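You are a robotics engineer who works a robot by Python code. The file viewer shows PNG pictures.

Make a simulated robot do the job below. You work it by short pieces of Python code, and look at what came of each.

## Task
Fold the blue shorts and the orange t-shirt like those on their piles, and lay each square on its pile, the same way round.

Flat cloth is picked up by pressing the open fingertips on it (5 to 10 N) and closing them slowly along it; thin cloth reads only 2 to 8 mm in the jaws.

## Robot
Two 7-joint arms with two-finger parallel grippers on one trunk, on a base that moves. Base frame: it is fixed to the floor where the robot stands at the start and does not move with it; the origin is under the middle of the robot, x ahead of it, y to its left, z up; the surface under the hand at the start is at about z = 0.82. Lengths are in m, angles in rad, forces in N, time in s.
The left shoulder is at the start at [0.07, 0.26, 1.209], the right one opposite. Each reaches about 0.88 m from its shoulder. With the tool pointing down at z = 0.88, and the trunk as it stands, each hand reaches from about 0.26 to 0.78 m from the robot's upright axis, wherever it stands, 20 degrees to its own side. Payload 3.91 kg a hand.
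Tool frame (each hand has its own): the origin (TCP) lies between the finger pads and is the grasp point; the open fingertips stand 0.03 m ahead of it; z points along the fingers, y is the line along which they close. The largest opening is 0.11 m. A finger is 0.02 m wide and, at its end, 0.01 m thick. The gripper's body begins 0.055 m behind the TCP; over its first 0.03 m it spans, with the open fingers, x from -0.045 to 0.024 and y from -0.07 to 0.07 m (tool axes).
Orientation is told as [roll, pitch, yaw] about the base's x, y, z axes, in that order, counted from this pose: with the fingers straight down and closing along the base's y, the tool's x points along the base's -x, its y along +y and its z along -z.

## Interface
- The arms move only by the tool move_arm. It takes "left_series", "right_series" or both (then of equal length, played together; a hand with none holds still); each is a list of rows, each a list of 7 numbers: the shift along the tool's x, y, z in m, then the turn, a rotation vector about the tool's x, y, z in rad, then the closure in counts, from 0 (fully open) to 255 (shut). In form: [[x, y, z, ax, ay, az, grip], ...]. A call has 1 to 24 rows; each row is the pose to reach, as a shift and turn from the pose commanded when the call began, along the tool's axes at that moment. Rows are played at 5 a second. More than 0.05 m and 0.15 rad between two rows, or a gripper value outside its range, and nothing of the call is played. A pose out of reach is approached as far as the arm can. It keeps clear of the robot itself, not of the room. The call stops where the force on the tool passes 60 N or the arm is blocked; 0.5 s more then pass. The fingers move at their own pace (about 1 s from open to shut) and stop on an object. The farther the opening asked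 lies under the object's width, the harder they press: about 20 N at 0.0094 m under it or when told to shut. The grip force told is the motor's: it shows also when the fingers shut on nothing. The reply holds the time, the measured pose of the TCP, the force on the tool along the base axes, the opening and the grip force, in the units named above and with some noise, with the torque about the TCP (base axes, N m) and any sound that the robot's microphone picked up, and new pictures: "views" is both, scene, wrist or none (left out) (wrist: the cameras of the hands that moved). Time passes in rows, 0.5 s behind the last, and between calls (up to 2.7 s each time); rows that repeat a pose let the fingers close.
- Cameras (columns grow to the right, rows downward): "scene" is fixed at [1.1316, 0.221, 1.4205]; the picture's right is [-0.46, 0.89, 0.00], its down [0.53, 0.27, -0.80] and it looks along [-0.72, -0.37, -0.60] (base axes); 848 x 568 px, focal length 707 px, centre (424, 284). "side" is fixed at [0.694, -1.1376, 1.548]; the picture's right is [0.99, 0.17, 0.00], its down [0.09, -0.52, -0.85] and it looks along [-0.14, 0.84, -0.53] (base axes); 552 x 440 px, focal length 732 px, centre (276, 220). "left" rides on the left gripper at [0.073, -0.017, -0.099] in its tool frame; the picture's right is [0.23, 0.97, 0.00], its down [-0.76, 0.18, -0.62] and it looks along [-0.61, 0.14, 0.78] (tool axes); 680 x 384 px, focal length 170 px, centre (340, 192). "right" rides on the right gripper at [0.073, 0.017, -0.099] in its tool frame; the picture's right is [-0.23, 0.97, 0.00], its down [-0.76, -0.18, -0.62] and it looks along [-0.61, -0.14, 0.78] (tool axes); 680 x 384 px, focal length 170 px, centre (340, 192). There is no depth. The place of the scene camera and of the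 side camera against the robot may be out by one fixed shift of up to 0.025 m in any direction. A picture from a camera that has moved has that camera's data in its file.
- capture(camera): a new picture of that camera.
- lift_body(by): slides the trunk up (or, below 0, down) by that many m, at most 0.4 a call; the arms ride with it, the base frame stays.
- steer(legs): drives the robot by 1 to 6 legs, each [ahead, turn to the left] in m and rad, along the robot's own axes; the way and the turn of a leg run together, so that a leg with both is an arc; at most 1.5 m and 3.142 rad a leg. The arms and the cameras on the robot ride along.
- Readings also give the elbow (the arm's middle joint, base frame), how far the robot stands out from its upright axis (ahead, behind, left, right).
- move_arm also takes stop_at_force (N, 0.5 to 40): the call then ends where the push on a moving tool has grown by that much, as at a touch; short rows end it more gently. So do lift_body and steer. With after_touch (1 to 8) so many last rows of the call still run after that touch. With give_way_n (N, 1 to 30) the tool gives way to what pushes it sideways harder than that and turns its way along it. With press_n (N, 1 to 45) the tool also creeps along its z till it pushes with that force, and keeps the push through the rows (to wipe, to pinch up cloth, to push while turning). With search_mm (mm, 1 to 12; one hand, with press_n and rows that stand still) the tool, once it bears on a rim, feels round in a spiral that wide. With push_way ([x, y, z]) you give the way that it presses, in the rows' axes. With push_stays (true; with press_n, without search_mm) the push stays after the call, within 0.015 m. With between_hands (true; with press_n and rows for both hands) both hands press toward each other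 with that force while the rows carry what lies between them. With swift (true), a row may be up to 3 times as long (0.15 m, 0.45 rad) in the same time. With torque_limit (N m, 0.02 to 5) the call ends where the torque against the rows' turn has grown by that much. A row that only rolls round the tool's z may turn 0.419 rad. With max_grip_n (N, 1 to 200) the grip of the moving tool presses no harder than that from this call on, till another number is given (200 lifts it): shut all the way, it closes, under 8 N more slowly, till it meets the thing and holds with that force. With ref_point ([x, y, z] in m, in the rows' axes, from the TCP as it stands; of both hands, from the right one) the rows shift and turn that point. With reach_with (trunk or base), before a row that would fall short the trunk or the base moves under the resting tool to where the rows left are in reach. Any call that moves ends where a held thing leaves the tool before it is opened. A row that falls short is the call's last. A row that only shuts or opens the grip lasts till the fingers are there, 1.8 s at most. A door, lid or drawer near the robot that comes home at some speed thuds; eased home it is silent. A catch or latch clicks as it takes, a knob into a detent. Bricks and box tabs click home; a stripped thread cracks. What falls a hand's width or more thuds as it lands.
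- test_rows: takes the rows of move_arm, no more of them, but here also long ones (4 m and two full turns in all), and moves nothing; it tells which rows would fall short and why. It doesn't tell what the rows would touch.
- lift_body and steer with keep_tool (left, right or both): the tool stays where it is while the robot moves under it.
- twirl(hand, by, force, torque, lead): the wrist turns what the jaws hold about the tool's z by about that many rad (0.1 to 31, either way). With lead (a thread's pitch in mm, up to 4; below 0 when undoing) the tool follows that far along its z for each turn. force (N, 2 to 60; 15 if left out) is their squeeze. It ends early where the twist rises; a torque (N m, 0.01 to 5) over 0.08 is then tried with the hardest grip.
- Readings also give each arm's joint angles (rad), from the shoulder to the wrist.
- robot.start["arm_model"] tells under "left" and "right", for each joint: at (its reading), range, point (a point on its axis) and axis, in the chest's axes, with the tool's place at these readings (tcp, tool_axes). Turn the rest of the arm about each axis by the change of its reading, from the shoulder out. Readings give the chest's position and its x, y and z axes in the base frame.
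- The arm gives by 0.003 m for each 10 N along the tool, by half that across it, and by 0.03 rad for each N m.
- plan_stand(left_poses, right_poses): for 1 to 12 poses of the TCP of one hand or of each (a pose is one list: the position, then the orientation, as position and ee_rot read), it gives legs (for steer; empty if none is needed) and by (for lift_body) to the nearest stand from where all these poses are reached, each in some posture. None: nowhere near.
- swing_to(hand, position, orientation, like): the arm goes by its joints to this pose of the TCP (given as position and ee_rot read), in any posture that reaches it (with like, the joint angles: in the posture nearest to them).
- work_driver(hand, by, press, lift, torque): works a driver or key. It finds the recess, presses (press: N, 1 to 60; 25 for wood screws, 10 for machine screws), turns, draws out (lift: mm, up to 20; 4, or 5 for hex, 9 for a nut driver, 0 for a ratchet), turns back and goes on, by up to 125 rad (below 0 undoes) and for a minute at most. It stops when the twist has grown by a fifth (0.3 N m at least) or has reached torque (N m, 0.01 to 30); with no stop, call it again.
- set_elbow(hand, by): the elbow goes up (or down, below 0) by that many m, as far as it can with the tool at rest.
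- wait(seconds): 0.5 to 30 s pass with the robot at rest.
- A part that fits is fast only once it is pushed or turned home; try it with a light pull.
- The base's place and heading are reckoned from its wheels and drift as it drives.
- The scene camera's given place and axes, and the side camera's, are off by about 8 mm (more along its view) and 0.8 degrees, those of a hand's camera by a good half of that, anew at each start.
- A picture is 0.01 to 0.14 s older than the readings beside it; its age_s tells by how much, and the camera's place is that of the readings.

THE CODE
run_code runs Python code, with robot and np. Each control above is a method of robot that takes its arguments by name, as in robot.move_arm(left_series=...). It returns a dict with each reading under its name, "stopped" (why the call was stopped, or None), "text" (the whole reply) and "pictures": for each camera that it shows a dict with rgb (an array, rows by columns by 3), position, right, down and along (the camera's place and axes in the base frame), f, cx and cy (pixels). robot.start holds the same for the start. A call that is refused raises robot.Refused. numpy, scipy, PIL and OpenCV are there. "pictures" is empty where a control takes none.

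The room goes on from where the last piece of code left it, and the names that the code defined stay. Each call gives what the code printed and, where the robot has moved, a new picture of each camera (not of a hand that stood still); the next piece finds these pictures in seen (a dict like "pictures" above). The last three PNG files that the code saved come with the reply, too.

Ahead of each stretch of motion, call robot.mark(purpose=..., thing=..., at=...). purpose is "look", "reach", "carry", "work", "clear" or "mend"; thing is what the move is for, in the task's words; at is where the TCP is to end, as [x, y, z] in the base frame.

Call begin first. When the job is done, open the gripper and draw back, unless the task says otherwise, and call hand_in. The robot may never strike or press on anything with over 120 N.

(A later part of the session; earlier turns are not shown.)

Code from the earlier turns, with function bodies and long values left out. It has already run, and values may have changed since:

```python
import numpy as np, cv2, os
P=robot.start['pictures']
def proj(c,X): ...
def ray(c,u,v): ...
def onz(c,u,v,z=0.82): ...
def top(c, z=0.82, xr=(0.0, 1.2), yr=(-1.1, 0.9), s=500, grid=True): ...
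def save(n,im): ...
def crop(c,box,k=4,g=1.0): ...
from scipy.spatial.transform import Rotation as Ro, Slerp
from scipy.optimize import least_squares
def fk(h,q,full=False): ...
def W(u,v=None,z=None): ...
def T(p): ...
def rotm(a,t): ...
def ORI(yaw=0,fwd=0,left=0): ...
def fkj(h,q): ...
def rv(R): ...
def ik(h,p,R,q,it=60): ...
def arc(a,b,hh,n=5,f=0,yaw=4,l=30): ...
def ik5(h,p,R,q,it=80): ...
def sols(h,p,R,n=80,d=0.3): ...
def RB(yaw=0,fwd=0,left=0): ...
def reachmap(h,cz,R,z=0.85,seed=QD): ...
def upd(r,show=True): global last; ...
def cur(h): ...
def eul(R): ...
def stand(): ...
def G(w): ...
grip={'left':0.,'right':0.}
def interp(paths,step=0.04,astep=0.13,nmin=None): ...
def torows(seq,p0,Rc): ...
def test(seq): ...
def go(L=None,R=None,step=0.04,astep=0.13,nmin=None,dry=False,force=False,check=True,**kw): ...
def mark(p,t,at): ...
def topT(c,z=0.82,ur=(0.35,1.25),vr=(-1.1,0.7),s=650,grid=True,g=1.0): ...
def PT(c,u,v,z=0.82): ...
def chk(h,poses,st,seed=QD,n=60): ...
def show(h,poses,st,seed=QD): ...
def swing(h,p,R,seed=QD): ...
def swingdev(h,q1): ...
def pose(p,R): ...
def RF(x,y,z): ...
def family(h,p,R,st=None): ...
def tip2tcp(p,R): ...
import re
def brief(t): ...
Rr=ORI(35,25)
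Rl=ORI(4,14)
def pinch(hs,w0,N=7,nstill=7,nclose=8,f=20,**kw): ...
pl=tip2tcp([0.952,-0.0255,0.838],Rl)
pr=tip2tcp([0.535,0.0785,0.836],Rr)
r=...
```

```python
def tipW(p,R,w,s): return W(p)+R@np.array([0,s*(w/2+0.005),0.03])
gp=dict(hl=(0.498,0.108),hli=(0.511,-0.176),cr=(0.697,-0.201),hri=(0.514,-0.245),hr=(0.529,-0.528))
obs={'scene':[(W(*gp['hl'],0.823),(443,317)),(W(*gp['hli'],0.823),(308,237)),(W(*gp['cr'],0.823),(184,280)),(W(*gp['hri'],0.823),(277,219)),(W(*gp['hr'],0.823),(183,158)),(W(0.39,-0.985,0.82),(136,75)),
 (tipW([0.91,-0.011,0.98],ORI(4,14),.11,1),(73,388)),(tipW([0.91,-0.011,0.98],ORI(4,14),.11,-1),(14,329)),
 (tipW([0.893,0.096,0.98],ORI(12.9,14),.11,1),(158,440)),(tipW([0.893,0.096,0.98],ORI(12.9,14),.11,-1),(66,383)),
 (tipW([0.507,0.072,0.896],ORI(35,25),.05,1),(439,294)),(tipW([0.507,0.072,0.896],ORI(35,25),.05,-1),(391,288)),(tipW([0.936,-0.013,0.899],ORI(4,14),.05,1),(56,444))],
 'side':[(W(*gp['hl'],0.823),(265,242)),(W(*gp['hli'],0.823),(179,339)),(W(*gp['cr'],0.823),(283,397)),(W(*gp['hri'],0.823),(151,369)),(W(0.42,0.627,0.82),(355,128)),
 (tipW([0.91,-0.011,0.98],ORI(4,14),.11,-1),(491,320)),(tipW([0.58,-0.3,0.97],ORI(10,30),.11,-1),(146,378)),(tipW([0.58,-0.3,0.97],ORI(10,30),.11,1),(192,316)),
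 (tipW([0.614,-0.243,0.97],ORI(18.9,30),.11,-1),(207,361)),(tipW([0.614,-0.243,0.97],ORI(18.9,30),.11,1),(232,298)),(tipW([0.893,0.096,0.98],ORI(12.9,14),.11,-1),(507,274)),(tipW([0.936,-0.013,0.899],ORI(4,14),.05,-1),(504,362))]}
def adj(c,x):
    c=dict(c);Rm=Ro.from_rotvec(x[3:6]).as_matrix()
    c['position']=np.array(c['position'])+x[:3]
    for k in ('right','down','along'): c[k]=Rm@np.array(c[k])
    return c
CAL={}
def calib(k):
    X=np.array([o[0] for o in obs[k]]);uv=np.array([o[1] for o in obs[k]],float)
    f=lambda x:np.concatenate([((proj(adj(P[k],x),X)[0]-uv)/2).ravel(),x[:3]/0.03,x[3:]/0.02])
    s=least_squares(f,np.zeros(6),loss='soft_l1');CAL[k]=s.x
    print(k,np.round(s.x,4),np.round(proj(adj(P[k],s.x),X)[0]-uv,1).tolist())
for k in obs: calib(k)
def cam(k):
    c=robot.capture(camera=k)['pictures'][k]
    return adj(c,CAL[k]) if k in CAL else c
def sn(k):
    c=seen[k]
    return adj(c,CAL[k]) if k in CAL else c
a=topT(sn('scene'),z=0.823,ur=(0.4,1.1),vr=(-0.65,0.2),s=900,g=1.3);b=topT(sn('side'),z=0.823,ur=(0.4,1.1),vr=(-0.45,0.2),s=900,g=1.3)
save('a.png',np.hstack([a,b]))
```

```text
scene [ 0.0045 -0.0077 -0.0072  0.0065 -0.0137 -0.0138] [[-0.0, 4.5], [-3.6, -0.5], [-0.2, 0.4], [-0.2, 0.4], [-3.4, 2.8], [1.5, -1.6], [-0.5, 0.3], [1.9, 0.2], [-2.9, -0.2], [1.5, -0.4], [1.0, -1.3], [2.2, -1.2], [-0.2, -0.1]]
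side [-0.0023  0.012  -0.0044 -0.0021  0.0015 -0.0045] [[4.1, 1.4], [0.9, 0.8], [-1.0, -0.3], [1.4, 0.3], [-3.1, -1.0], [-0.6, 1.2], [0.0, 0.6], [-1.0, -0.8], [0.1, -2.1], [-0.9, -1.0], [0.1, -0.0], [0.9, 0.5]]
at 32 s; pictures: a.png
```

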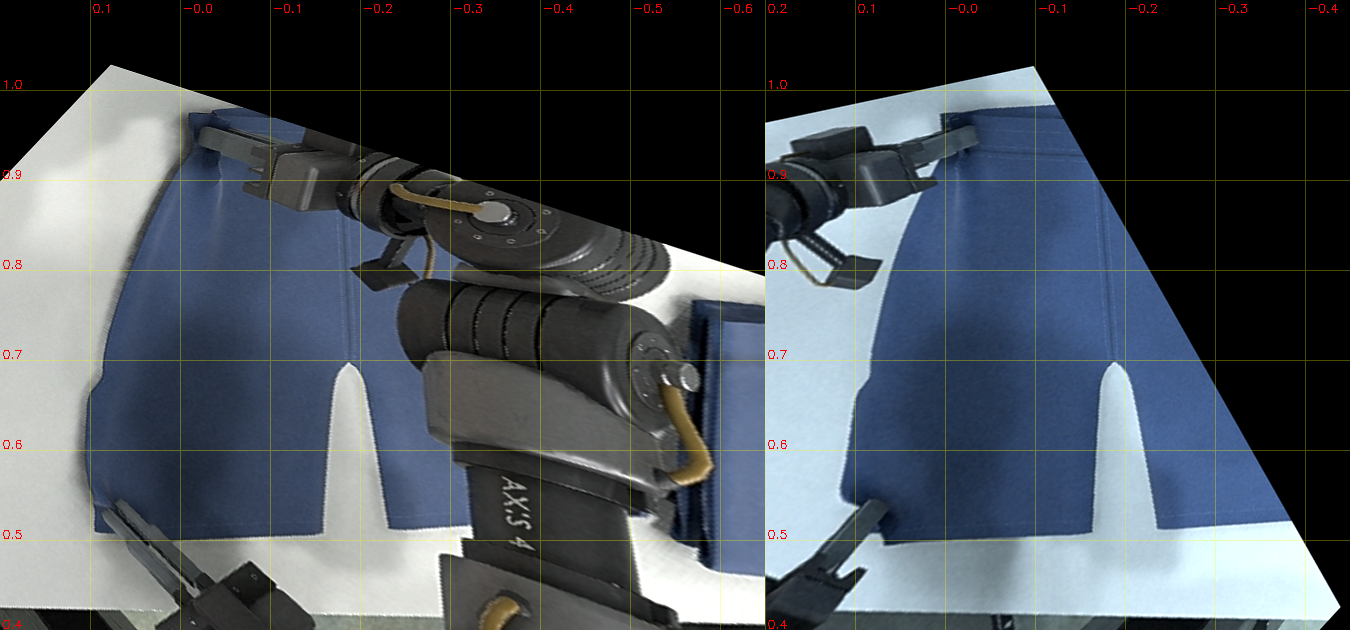

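```python
def tipof(h):
    p,R=cur(h);return p+0.03*T(R[:,2])
def slerp(Ra,Rb,s): return Ro.from_rotvec(s*rv(Rb@Ra.T)).as_matrix()@Ra
def foldpt(t0,a0,ad,phi,slack=0.14,zend=0.0,short=0.0):
    ad=np.array([np.cos(np.radians(ad)),np.sin(np.radians(ad))]);a0=np.array(a0)
    foot=a0+ad*((t0[:2]-a0)@ad);n=t0[:2]-foot;r=np.linalg.norm(n);n/=r
    ph=np.radians(phi);re=(r-short*phi/180)*(1-slack*np.sin(ph))
    xy=foot+n*re*np.cos(ph)
    return np.array([xy[0],xy[1],t0[2]+re*np.sin(ph)+zend*phi/180])
tl,tr=tipof('left'),tipof('right');print(tl,tr)
AX=((0.696,-0.187),3.0)
Lp=[];Rp=[]
for phi in (15,30,45,60,75,90):
    s=phi/90
    Ra=slerp(ORI(4,14),ORI(3,22),s);Rb_=slerp(ORI(35,25),ORI(3,28),s)
    Lp.append((tip2tcp(foldpt(tl,*AX,phi),Ra),Ra));Rp.append((tip2tcp(foldpt(tr,*AX,phi,0.18),Rb_),Rb_))
print(np.round([x[0] for x in Lp],3),np.round([x[0] for x in Rp],3))
mark('work','blue shorts',Rp[-1][0])
r=go(L=Lp,R=Rp,step=0.025)
```

```text
[ 0.95000019 -0.02777082  0.8259701 ] [0.53513994 0.07889989 0.82632202]
[[ 0.943 -0.038  0.891]
 [ 0.943 -0.057  0.922]
 [ 0.944 -0.081  0.947]
 [ 0.944 -0.11   0.965]
 [ 0.945 -0.141  0.976]
 [ 0.946 -0.174  0.979]] [[ 0.525  0.051  0.921]
 [ 0.526  0.016  0.978]
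 [ 0.528 -0.03   1.022]
 [ 0.53  -0.082  1.053]
 [ 0.533 -0.138  1.072]
 [ 0.535 -0.195  1.077]]
18 rows; right hand would fall short: row 11, 12, 13, 14, 15, 16, 17, 18 (row 11: joint 6 at its end (1 is at the shoulder); short by 0.011 m and 0.017 rad; the last pose is in reach with the trunk moved by -0.35 m; with reach_with the robot looks for a place from which the rows are in reach)
at 32 s; pictures: scene, side
```

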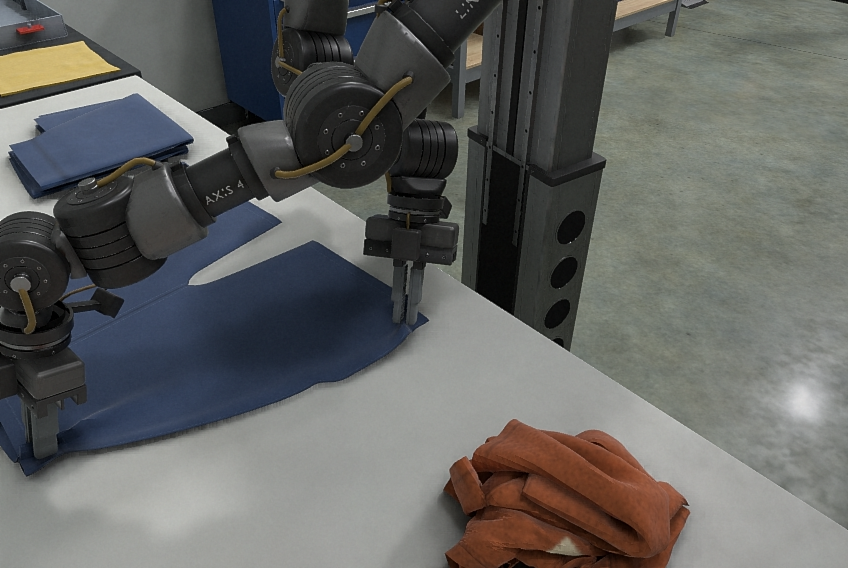

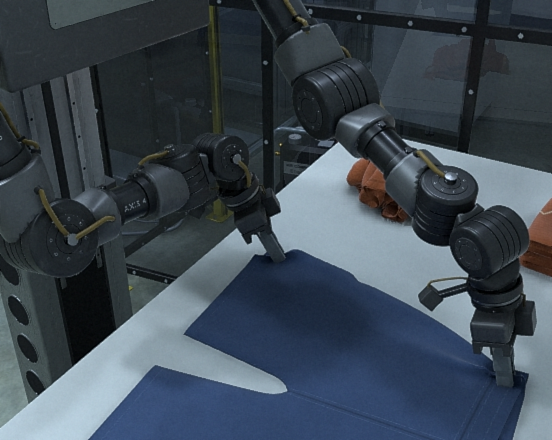

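```python
Lp=[];Rp=[]
for phi in (15,30,45,60,75,90):
    s=phi/90
    Ra=slerp(ORI(4,14),ORI(3,22),s);Rb_=slerp(ORI(35,25),ORI(3,42),s)
    Lp.append((tip2tcp(foldpt(tl,*AX,phi,0.17),Ra),Ra));Rp.append((tip2tcp(foldpt(tr,*AX,phi,0.25),Rb_),Rb_))
stB=(stand()[0],stand()[1],-45,stand()[3])
show('left',Lp[-1:],stB);show('right',Rp[-1:],stB)
mark('work','blue shorts',Rp[-1][0])
r=go(L=Lp,R=Rp,step=0.028)
```

```text
left [ 0.95 -0.17  0.97] err 0.000 [ 0.36  0.28 -0.04  1.62  0.02 -1.71  0.8 ] el [0.67 0.04 1.06]
  right [ 0.53 -0.2   1.05] err 0.000 [ 0.09 -0.05 -0.96  2.25 -0.71 -1.64  0.83] el [ 0.19 -0.3   1.02]
16 rows; right hand would fall short: row 13, 14, 15, 16 (row 13: the arm would meet the robot's body; short by 0.011 m and 0.017 rad; the last pose is in reach with the trunk moved by -0.45 m; with reach_with the robot looks for a place from which the rows are in reach)
at 32 s; pictures: scene, side
```

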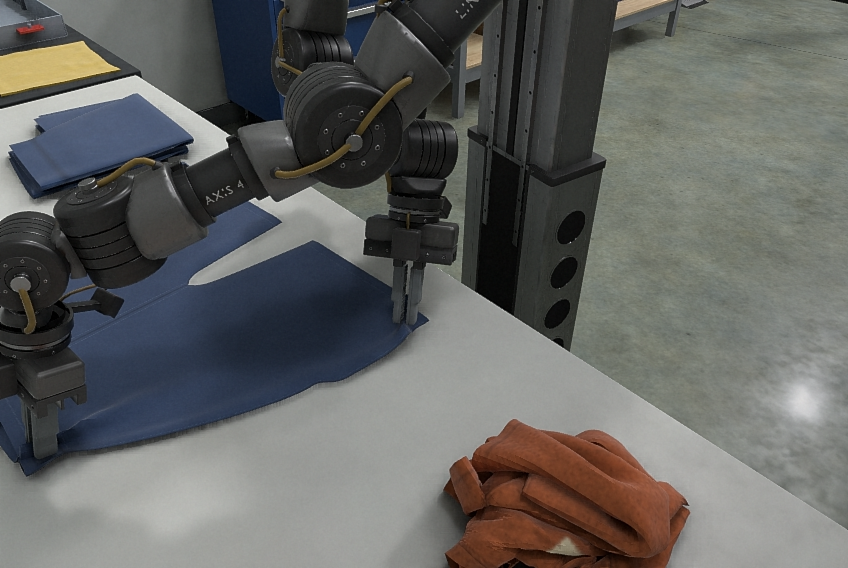

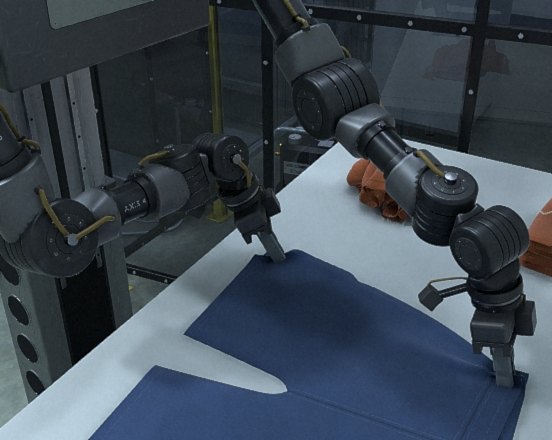

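```python
def mk(f,sl,lf=0):
    Lp=[];Rp=[]
    for phi in (15,30,45,60,75,90):
        s=phi/90
        Ra=slerp(ORI(4,14),ORI(3,22),s);Rb_=slerp(ORI(35,25),ORI(3,f,lf),s)
        Lp.append((tip2tcp(foldpt(tl,*AX,phi,0.2),Ra),Ra));Rp.append((tip2tcp(foldpt(tr,*AX,phi,sl),Rb_),Rb_))
    return Lp,Rp
ok=[]
for sl in (0.25,0.3,0.35):
  for f in (28,32,36):
    for lf in (0,15):
        Lp,Rp=mk(f,sl,lf);b=brief(test(interp({'left':Lp,'right':Rp},0.028)));e=chk('right',Rp[-1:],stB)[0]
        print(sl,f,lf,b,round(e[0],3),np.round(e[1],2))
```

```text
0.25 28 0 right : row 12, 15, 16 (row 12: joint 6 at its end; short by 0.009 m and 0.017 rad 0.0 [ 0.04 -0.22 -0.9   2.18 -0.41 -1.91  0.41]
0.25 28 15 right : row 15, 16 (row 15: joint 4 at its end; short by 0.027 m and 0.052 rad 0.0 [-0.12 -0.34 -0.73  2.19 -0.04 -1.87 -0.08]
0.25 32 0 right : row 15, 16 (row 15: joint 4, 6 at its end; short by 0.007 m and 0.017 rad 0.0 [ 0.03 -0.18 -0.91  2.21 -0.46 -1.83  0.47]
0.25 32 15 right : row 14, 15, 16 (row 14: joint 4 at its end; short by 0.006 m and 0.017 rad 0.0 [-0.17 -0.32 -0.71  2.22 -0.06 -1.79 -0.1 ]
0.25 36 0 right : row 15, 16 (row 15: joint 4, 6 at its end; short by 0.008 m and 0.017 rad 0.0 [ 0.04 -0.13 -0.92  2.23 -0.54 -1.75  0.57]
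0.25 36 15 right : row 14, 15, 16 (row 14: joint 4 at its end; short by 0.008 m and 0.017 rad 0.0 [-0.22 -0.31 -0.7   2.24 -0.07 -1.69 -0.13]
0.3 28 0 right : row 15 (row 15: joint 4, 6 at its end; short by 0.007 m and 0.017 rad 0.0 [ 0.04 -0.2  -0.91  2.15 -0.42 -1.87  0.43]
0.3 28 15 right : row 15, 16 (row 15: joint 4 at its end; short by 0.014 m and 0.035 rad 0.0 [-0.14 -0.33 -0.71  2.17 -0.06 -1.83 -0.1 ]
0.3 32 0 right : row 15 (row 15: joint 4, 6 at its end; short by 0.01 m and 0.017 rad 0.0 [ 0.04 -0.15 -0.92  2.18 -0.48 -1.79  0.51]
0.3 32 15 right : row 14, 15 (row 14: joint 4 at its end; short by 0.017 m and 0.035 rad 0.0 [-0.2  -0.32 -0.7   2.2  -0.07 -1.74 -0.12]
0.3 36 0 right : row 15 (row 15: joint 4, 6 at its end; short by 0.013 m and 0.017 rad 0.0 [ 0.05 -0.1  -0.94  2.2  -0.55 -1.71  0.63]
0.3 36 15 right : row 14, 15 (row 14: joint 4 at its end; short by 0.019 m and 0.035 rad 0.0 [-0.25 -0.31 -0.68  2.22 -0.07 -1.65 -0.16]
0.35 28 0 ok 0.0 [ 0.04 -0.17 -0.92  2.13 -0.43 -1.82  0.46]
0.35 28 15 right : row 15 (row 15: joint 4 at its end; short by 0.019 m and 0.035 rad 0.0 [-0.17 -0.32 -0.69  2.15 -0.07 -1.78 -0.11]
0.35 32 0 ok 0.0 [ 0.05 -0.12 -0.94  2.16 -0.49 -1.74  0.55]
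0.35 32 15 right : row 15 (row 15: joint 4 at its end; short by 0.023 m and 0.052 rad 0.0 [-0.22 -0.31 -0.68  2.17 -0.08 -1.69 -0.14]
0.35 36 0 ok 0.0 [ 0.08 -0.06 -0.97  2.18 -0.57 -1.66  0.69]
0.35 36 15 right : row 15 (row 15: joint 4 at its end; short by 0.022 m and 0.052 rad 0.0 [-0.27 -0.31 -0.66  2.19 -0.07 -1.6  -0.19]
at 32 s; pictures: scene, side
```

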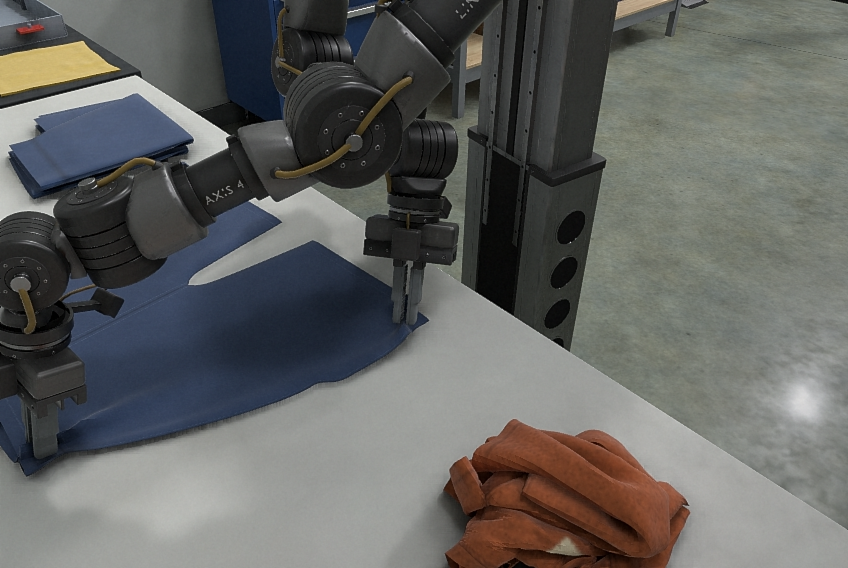

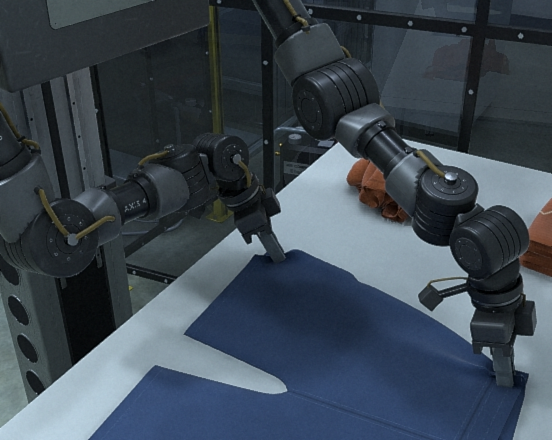

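```python
Lp,Rp=mk(30,0.35)
mark('work','blue shorts',Rp[-1][0])
r=go(L=Lp,R=Rp,step=0.028)
```

```text
t=35.4 stop=None
 left uvz=[ 0.947 -0.171  0.966] w=0.0060 gf=15.5 F=[-0.9 -0.3 -0.3] q=[ 0.88 -0.3  -0.53  0.63  0.16 -1.26  0.65] el=[0.63 0.01 1.18]
 right uvz=[ 0.538 -0.194  1.028] w=0.0030 gf=20.3 F=[ 0.6 -0.1 -1. ] q=[ 0.62  0.44 -1.64  2.49  0.22 -1.96  1.25] el=[ 0.46 -0.49  1.1 ]
  left joints allow a turn about the tool's z of: [4.538, -0.175]
  right joints allow a turn about the tool's z of: [1.92, -0.873]
at 36 s; pictures: scene, right, left, side
```

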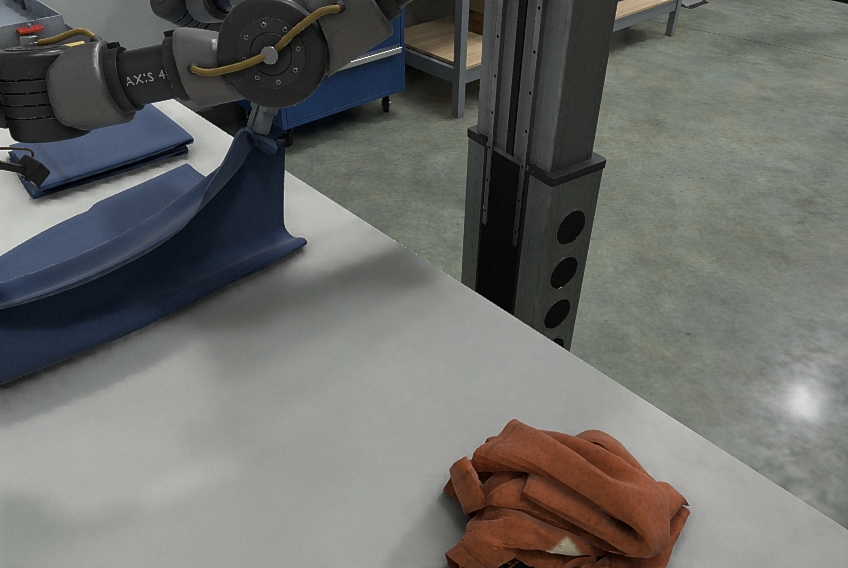

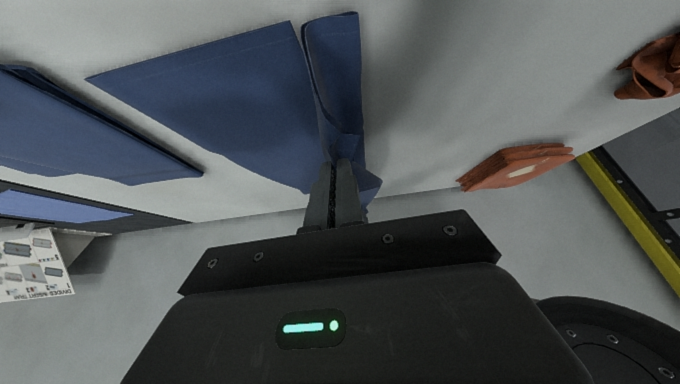

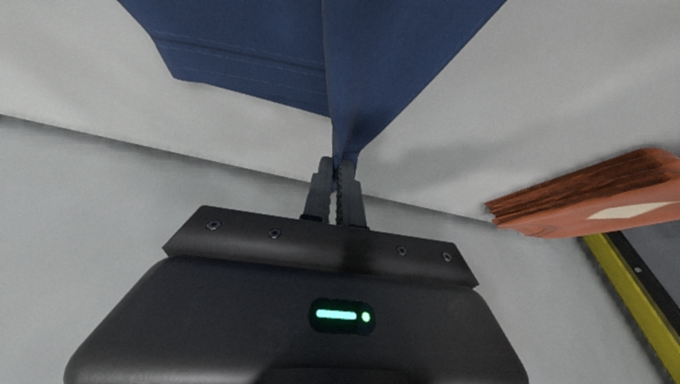

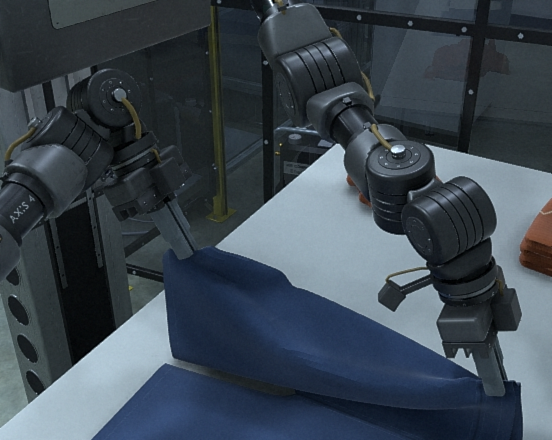

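```python
for hd in (-30,-35,-40,-45):
    s_=(stand()[0],stand()[1],hd,stand()[3])
    for f,l in ((22,0),(28,0),(28,12)):
        Ra=ORI(2,f,l);print(hd,f,l,[ (round(x[0],3),np.round(x[1],2)) for x in chk('left',[(tip2tcp([0.965,-0.315,0.84],Ra),Ra)],s_)])
r=upd(robot.steer(legs=[[0,np.radians(-31)]],keep_tool='both'));print(stand())
```

```text
-30 22 0 [(np.float64(0.023), array([ 0.98, -0.2 , -0.53,  0.16, -0.  , -0.88,  1.05]))]
-30 28 0 [(np.float64(0.016), array([ 0.95, -0.2 , -0.69,  0.2 ,  0.  , -0.86,  1.18]))]
-30 28 12 [(np.float64(0.04), array([ 0.97, -0.23, -0.8 ,  0.18, -0.  , -0.99,  1.17]))]
-35 22 0 [(np.float64(0.005), array([ 0.97, -0.12, -0.49,  0.18, -0.  , -0.91,  1.06]))]
-35 28 0 [(np.float64(0.0), array([ 0.9 , -0.09, -0.65,  0.34,  0.01, -0.95,  1.18]))]
-35 28 12 [(np.float64(0.023), array([ 0.97, -0.16, -0.76,  0.18, -0.  , -1.02,  1.18]))]
-40 22 0 [(np.float64(0.0), array([ 0.79,  0.04, -0.45,  0.6 , -0.01, -1.14,  1.07]))]
-40 28 0 [(np.float64(0.0), array([ 0.75,  0.07, -0.6 ,  0.69,  0.02, -1.13,  1.18]))]
-40 28 12 [(np.float64(0.006), array([ 0.96, -0.08, -0.72,  0.18, -0.  , -1.05,  1.19]))]
-45 22 0 [(np.float64(0.0), array([ 0.67,  0.14, -0.37,  0.82, -0.  , -1.24,  1.06]))]
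-45 28 0 [(np.float64(0.0), array([ 0.65,  0.19, -0.53,  0.88,  0.02, -1.22,  1.19]))]
-45 28 12 [(np.float64(0.0), array([ 0.81,  0.1 , -0.67,  0.57, -0.01, -1.26,  1.21]))]
t=42.4 stop=None
 left uvz=[ 0.946 -0.177  0.966] w=0.0060 gf=15.2 F=[-0.9 -0.1 -0.4] q=[ 0.44  0.26 -0.23  1.52  0.34 -1.67  0.57] el=[0.67 0.04 1.07]
 right uvz=[ 0.536 -0.197  1.028] w=0.0030 gf=19.9 F=[ 0.3  0.  -0.3] q=[ 0.49  0.06 -1.52  2.18  0.49 -1.81  0.38] el=[ 0.28 -0.42  1.06]
(np.float64(0.25376465480147503), np.float64(-0.06169173342910865), np.float64(-40.54811784289343), 1.389)
at 43 s; pictures: scene, left, side
```

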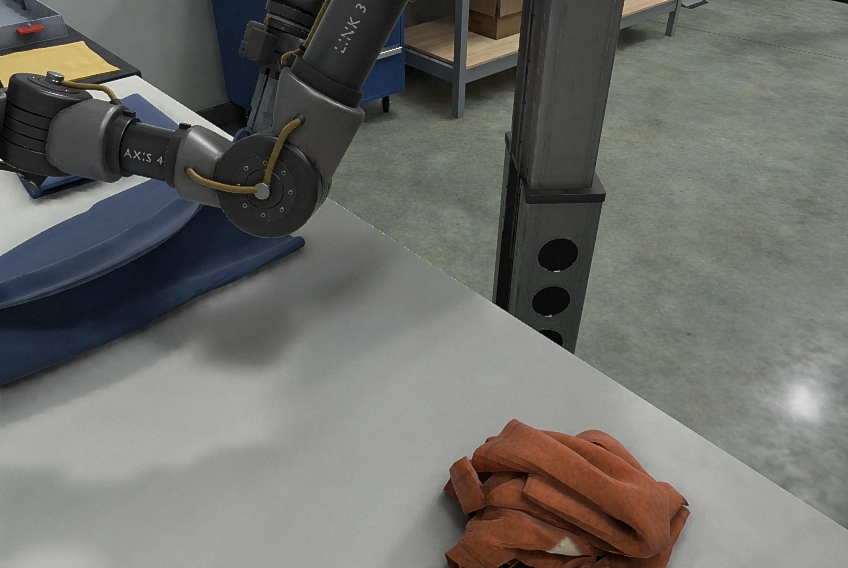

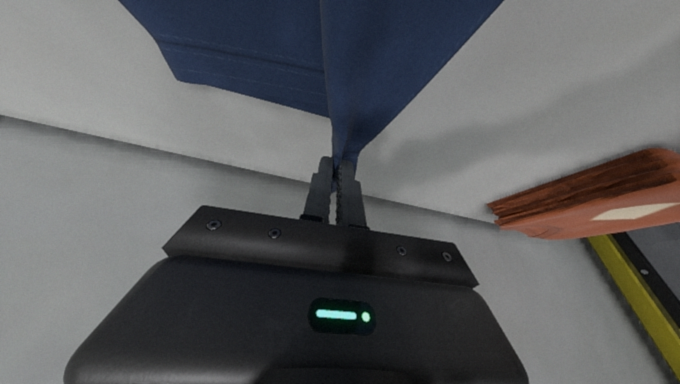

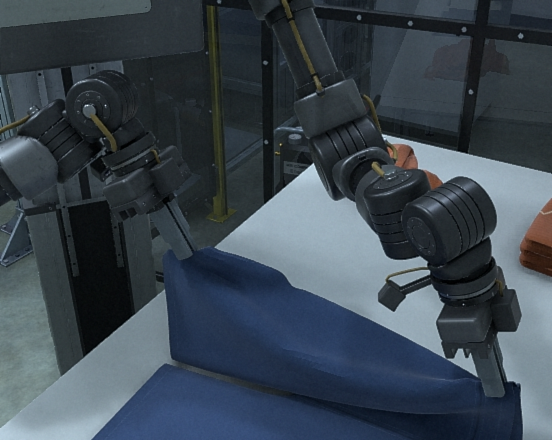

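```python
A=cam('left');B=cam('right')
print('waist right',PT(A,177,81,0.828))
save('a.png',np.hstack([topT(A,z=0.825,ur=(0.8,1.05),vr=(-0.5,-0.1),s=1500,g=1.5),topT(B,z=0.823,ur=(0.45,0.7),vr=(-0.6,-0.1),s=1500,g=1.5)]))
```

```text
waist right [ 1.003 -0.38   0.828]
Traceback (most recent call last):
  File "code33", line 4, in <module>
    save('a.png',np.hstack([topT(A,z=0.825,ur=(0.8,1.05),vr=(-0.5,-0.1),s=1500,g=1.5),topT(B,z=0.823,ur=(0.45,0.7),vr=(-0.6,-0.1),s=1500,g=1.5)]))
                 ~~~~~~~~~^^^^^^^^^^^^^^^^^^^^^^^^^^^^^^^^^^^^^^^^^^^^^^^^^^^^^^^^^^^^^^^^^^^^^^^^^^^^^^^^^^^^^^^^^^^^^^^^^^^^^^^^^^^^^^^^^^^^^^^
ValueError: all the input array dimensions except for the concatenation axis must match exactly, but along dimension 0, the array at index 0 has size 375 and the array at index 1 has size 374
at 43 s; pictures: none, as the robot has not moved
```

```python
def hs(*ims):
    H=max(i.shape[0] for i in ims);return np.hstack([np.pad(i,((0,H-i.shape[0]),(0,4),(0,0))) for i in ims])
def vs(*ims):
    H=max(i.shape[1] for i in ims);return np.vstack([np.pad(i,((0,4),(0,H-i.shape[1]),(0,0))) for i in ims])
save('a.png',hs(topT(A,z=0.825,ur=(0.8,1.05),vr=(-0.5,-0.1),s=1500,g=1.5),topT(B,z=0.823,ur=(0.45,0.7),vr=(-0.6,-0.1),s=1500,g=1.5)))
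```

```text
at 43 s; pictures: a.png
```

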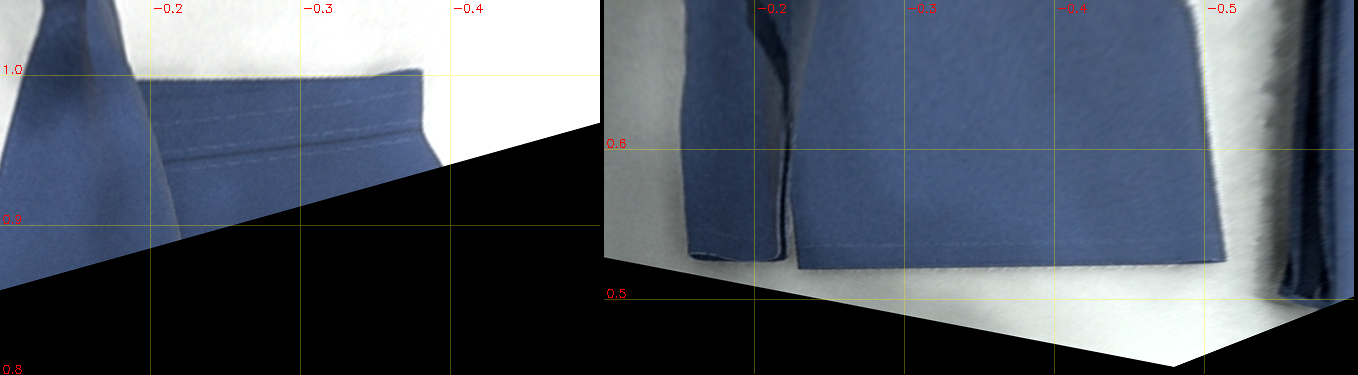

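```python
def arcdown(h,end,Rend,n=6,bulge=0.85):
    t0=tipof(h);Rs=cur(h)[1];end=np.array(end);out=[]
    for i in range(1,n+1):
        s=i/n;a=s*np.pi/2
        fx=bulge*np.sin(a)+(1-bulge)*s;fz=bulge*(1-np.cos(a))+(1-bulge)*s
        p=np.array([*(t0[:2]+(end[:2]-t0[:2])*fx),t0[2]+(end[2]-t0[2])*fz]);R=slerp(Rs,Rend,s)
        out.append((tip2tcp(p,R),R))
    return out
for l1,l2 in ((10,20),(5,15),(0,10),(0,0)):
    Lp=arcdown('left',[0.971,-0.326,0.842],ORI(2,25,l1),bulge=0.6);Rp=arcdown('right',[0.566,-0.468,0.840],ORI(-27,22,l2),bulge=0.6)
    b=brief(test(interp({'left':Lp,'right':Rp},0.028)));print(l1,l2,b)
    if b=='ok': break
if b=='ok':
    mark('work','blue shorts',Rp[-1][0])
    r=go(L=Lp,R=Rp,step=0.028)
```

```text
10 20 left : row 15 (row 15: the arm is stretched; short by 0.011 m and 0.017 rad | right : row 11, 12, 13, 14, 15 (row 11: the arm would meet the robot's body; short by 0.018 m and 0.035 rad
5 15 right : row 12, 13, 14, 15 (row 12: the arm would meet the robot's body; short by 0.024 m and 0.052 rad
0 10 right : row 12, 13, 14, 15 (row 12: the arm would meet the robot's body; short by 0.017 m and 0.035 rad
0 0 ok
t=46.4 stop=None
 left uvz=[ 0.957 -0.327  0.87 ] w=0.0060 gf=15.5 F=[-3.4 -0.7  0.6] q=[ 0.79 -0.03 -0.37  0.55  0.28 -1.07  0.8 ] el=[ 0.68 -0.11  1.14]
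 right uvz=[ 0.556 -0.463  0.868] w=0.0030 gf=20.8 F=[3.5 1.3 0.5] q=[ 0.1  -0.13 -0.41  1.63  0.68 -1.34 -0.52] el=[ 0.23 -0.3   1.02]
  left joints allow a turn about the tool's z of: [4.887, -2.793]
  right joints allow a turn about the tool's z of: [0.0, -5.76]
at 46 s; pictures: scene, right, left, side
```

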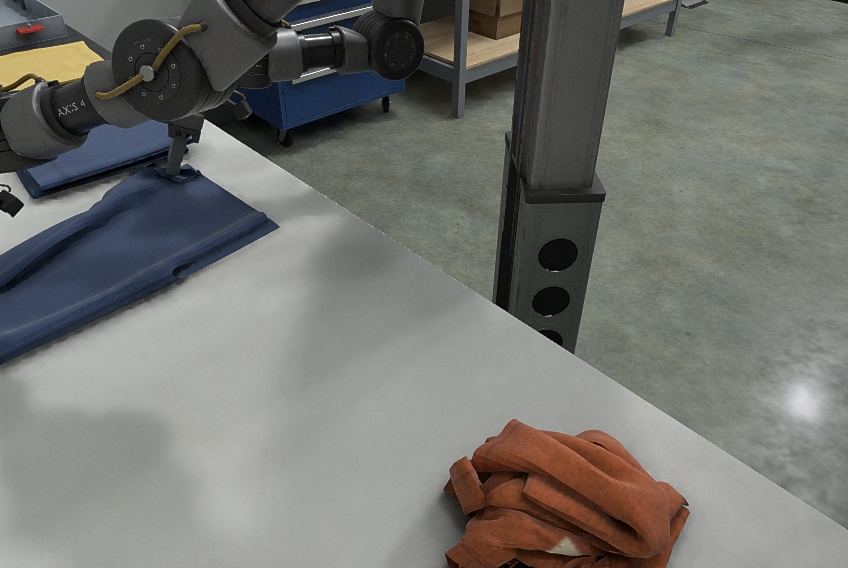

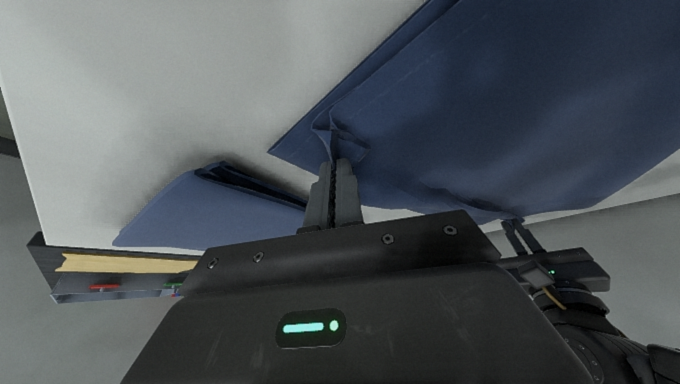

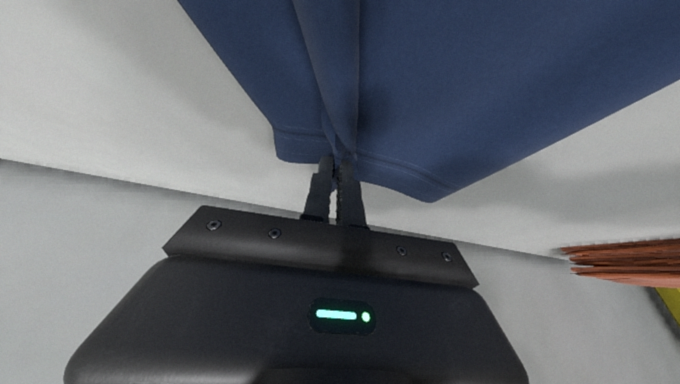

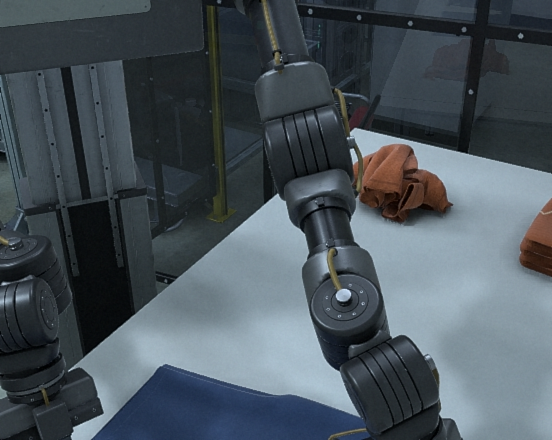

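```python
save('a.png',hs(crop(seen['right'],(240,40,440,230),3,2.2),crop(seen['left'],(240,40,480,230),3,1.8)))
save('b.png',vs(topT(sn('scene'),z=0.828,ur=(0.45,1.0),vr=(-0.65,-0.05),s=1000,g=1.8),))
```

```text
at 46 s; pictures: a.png, b.png
```

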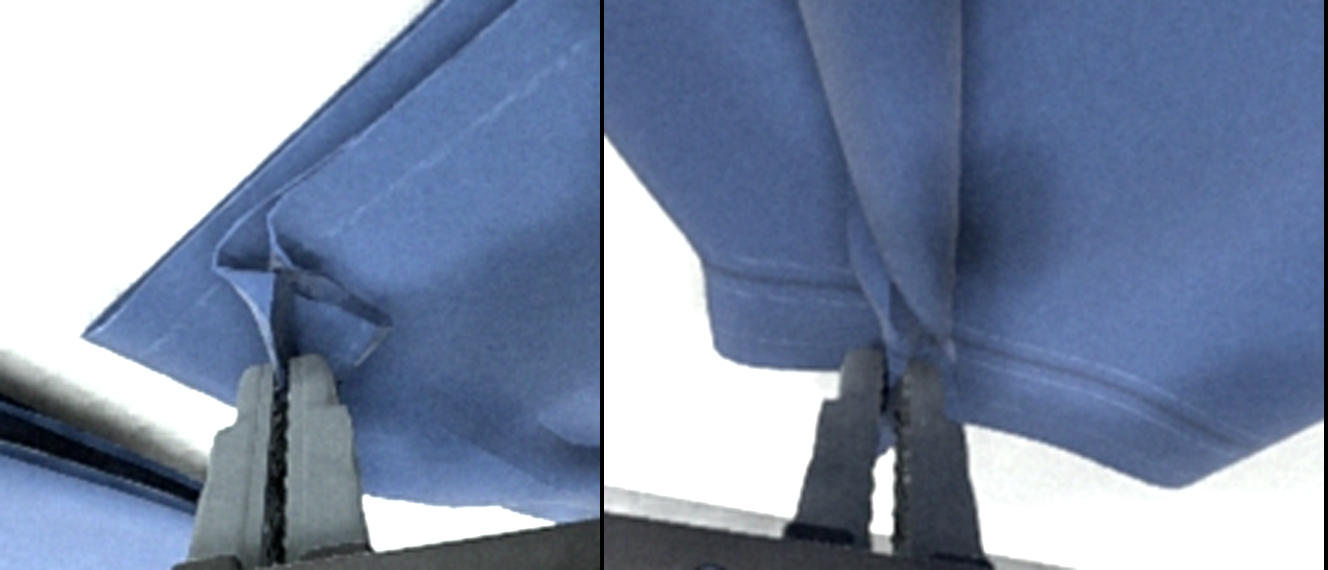

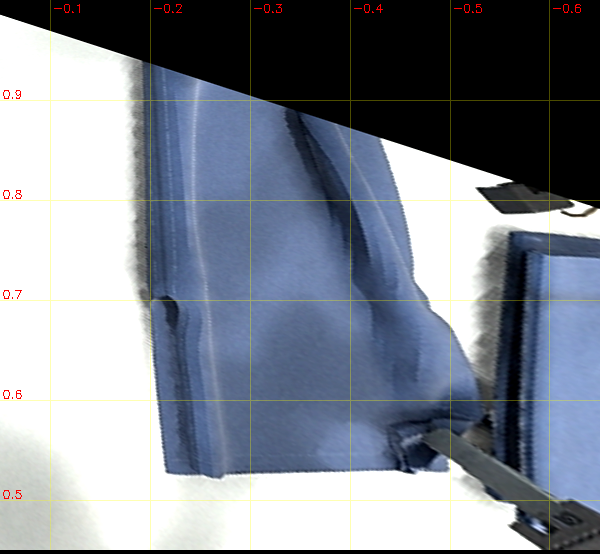

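```python
mark('clear','blue shorts',cur('right')[0]+[0,-0.01,0.008])
r=go(L=[(cur('left')[0]+[-0.003,-0.004,0.008],None,G(0.05))],R=[(cur('right')[0]+[0.002,-0.008,0.008],None,G(0.05))],nmin=[4])
```

```text
t=47.5 stop=None
 left uvz=[ 0.955 -0.33   0.877] w=0.0504 gf=0.1 F=[-0.   0.1  0.1] q=[ 0.78 -0.02 -0.38  0.6   0.3  -1.11  0.78] el=[ 0.68 -0.11  1.14]
 right uvz=[ 0.557 -0.471  0.876] w=0.0495 gf=0.2 F=[-0.1 -0.1 -0.2] q=[ 0.12 -0.12 -0.42  1.64  0.68 -1.37 -0.52] el=[ 0.23 -0.31  1.02]
  left joints allow a turn about the tool's z of: [5.061, -2.793]
  right joints allow a turn about the tool's z of: [0.175, -5.76]
at 48 s; pictures: scene, right, left, side
```

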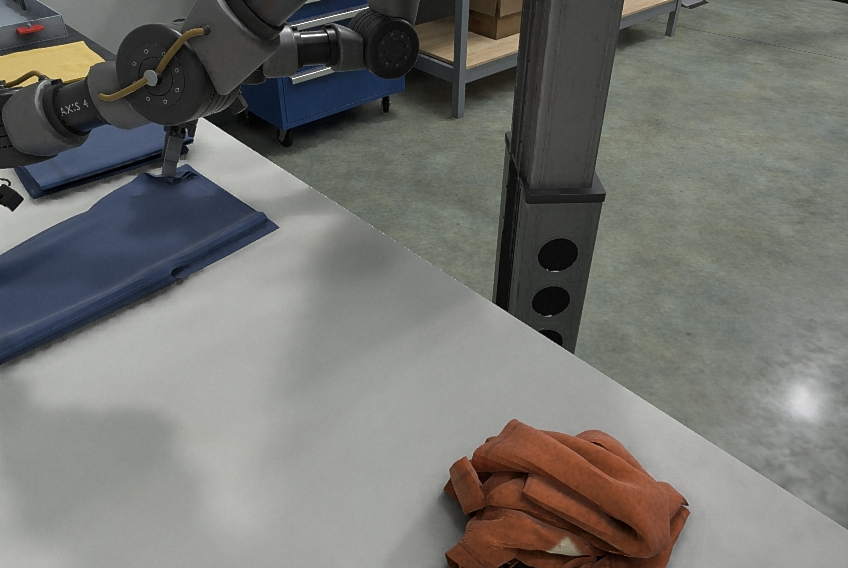

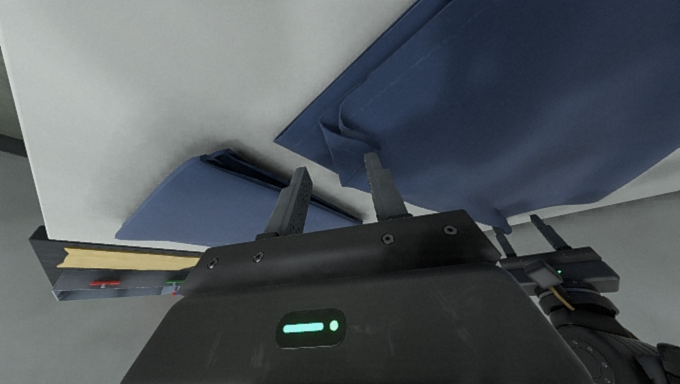

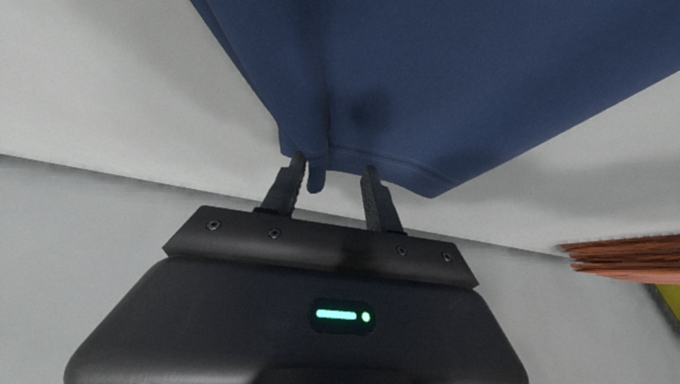

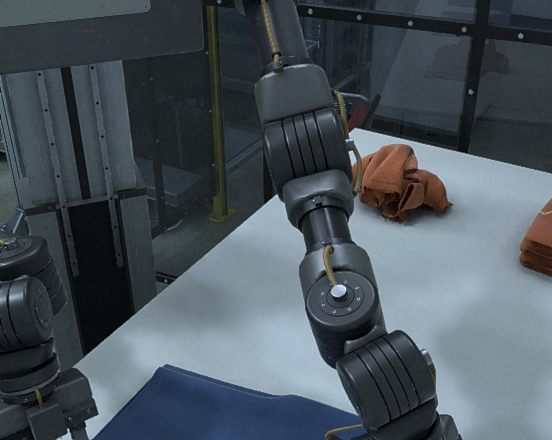

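```python
save('a.png',hs(crop(seen['right'],(260,60,440,220),4,2.5),topT(seen['right'],z=0.832,ur=(0.5,0.66),vr=(-0.55,-0.38),s=4000,g=2.5)))
save('b.png',crop(seen['scene'],(110,140,240,210),8,2.2))
for s in (1,-1): print(T(tipW(*cur('right'),0.05,s)))
```

```text
[ 0.58102619 -0.44983777  0.84806237]
[ 0.55360199 -0.50320361  0.84806237]
at 48 s; pictures: a.png, b.png
```

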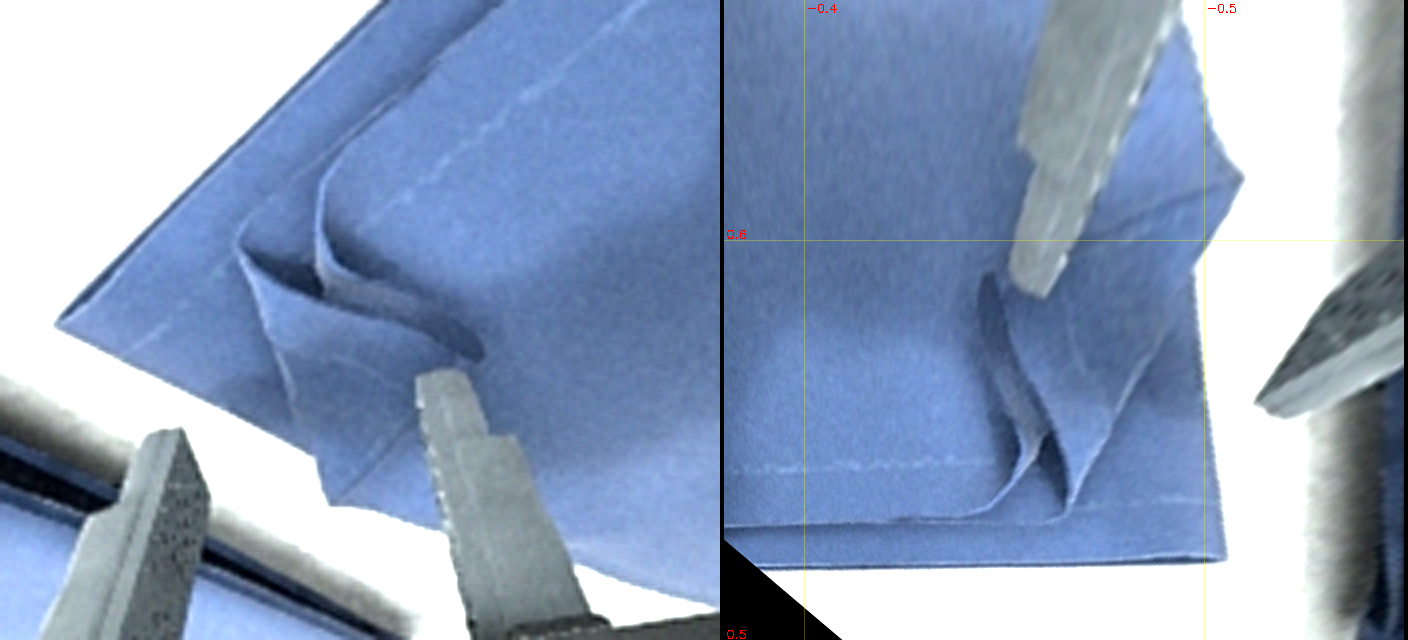

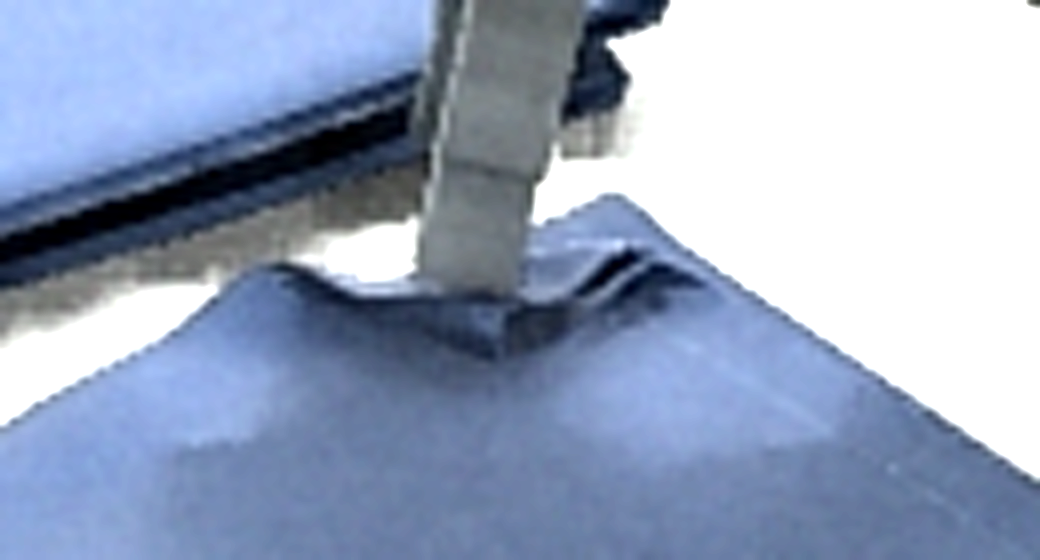

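```python
pl=cur('left')[0];pr=cur('right')[0]
mark('clear','blue shorts',pr+[-0.015,-0.03,0.06])
r=go(L=[(pl+[0,-0.015,0.02],),(pl+[-0.02,-0.02,0.07],)],R=[(pr+[-0.008,-0.015,0.015],),(pr+[-0.015,-0.03,0.06],)],step=0.02)
```

```text
t=49.2 stop=None
 left uvz=[ 0.935 -0.35   0.947] w=0.0504 gf=0.1 F=[-0.   0.1 -0.3] q=[ 0.75 -0.   -0.48  0.9   0.42 -1.39  0.72] el=[ 0.68 -0.1   1.13]
 right uvz=[ 0.542 -0.501  0.936] w=0.0495 gf=0.1 F=[ 0.1 -0.3 -0.2] q=[ 0.2   0.04 -0.52  1.81  0.74 -1.61 -0.45] el=[ 0.21 -0.37  1.02]
  left joints allow a turn about the tool's z of: [6.283, -3.316]
  right joints allow a turn about the tool's z of: [3.84, -3.84]
at 49 s; pictures: scene, right, left, side
```

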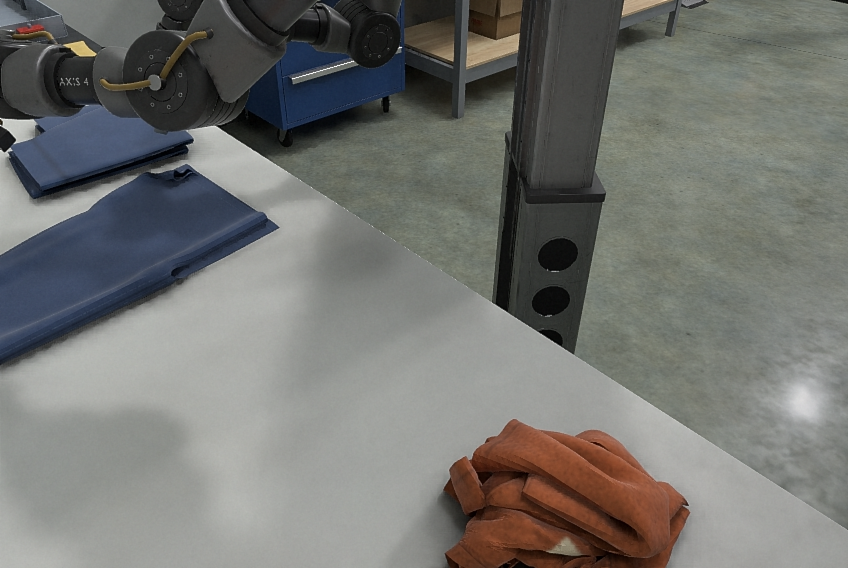

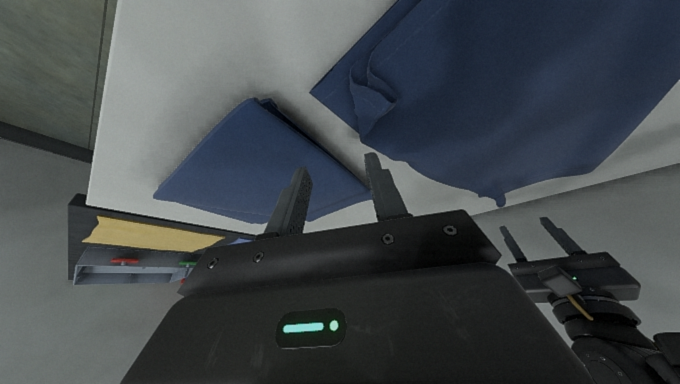

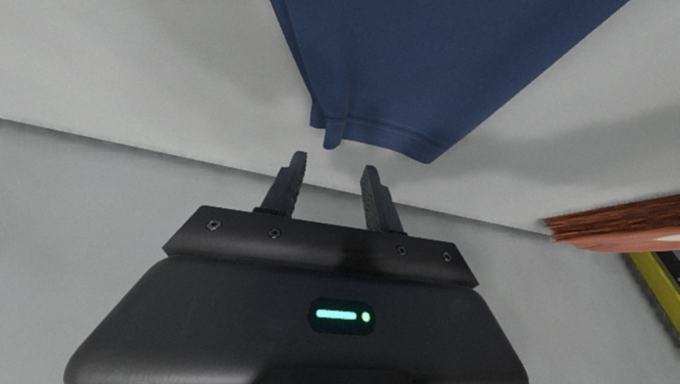

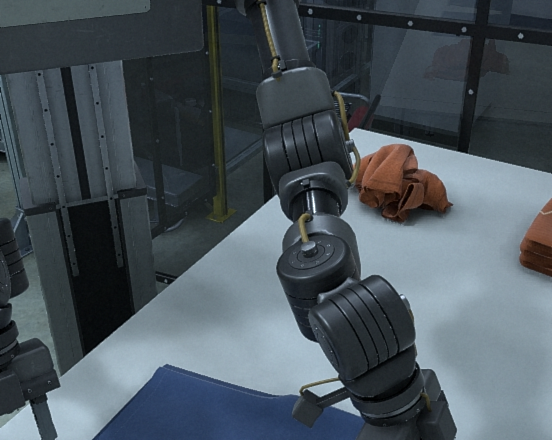

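```python
def tri(*a):
    A=np.zeros((3,3));b=np.zeros(3);rs=[]
    for c,u,v in a:
        o,d=ray(c,u,v);d=d/np.linalg.norm(d);M=np.eye(3)-np.outer(d,d);A+=M;b+=M@o;rs.append((o,M))
    x=np.linalg.solve(A,b);return np.round(T(x),3),round(max(np.linalg.norm(M@(x-o)) for o,M in rs),4)
def cropg(c,box,k=4,g=1.0,st=20):
    im=crop(c,box,k,g).copy()
    for x in range(int(np.ceil(box[0]/st)*st),box[2],st):
        cv2.line(im,(int((x-box[0])*k),0),(int((x-box[0])*k),8),(255,0,0),1);cv2.putText(im,str(x),(int((x-box[0])*k)+2,18),0,0.4,(255,0,0),1)
    for y in range(int(np.ceil(box[1]/st)*st),box[3],st):
        cv2.line(im,(0,int((y-box[1])*k)),(8,int((y-box[1])*k)),(255,0,0),1);cv2.putText(im,str(y),(10,int((y-box[1])*k)+4),0,0.4,(255,0,0),1)
    return im
save('a.png',hs(cropg(seen['right'],(300,40,420,160),5,2.5),cropg(seen['scene'],(130,150,220,210),8,2.2)))
save('b.png',hs(cropg(seen['right'],(460,160,540,230),6,2.5),cropg(seen['left'],(290,80,400,170),6,2.2)))
```

```text
at 49 s; pictures: a.png, b.png
```

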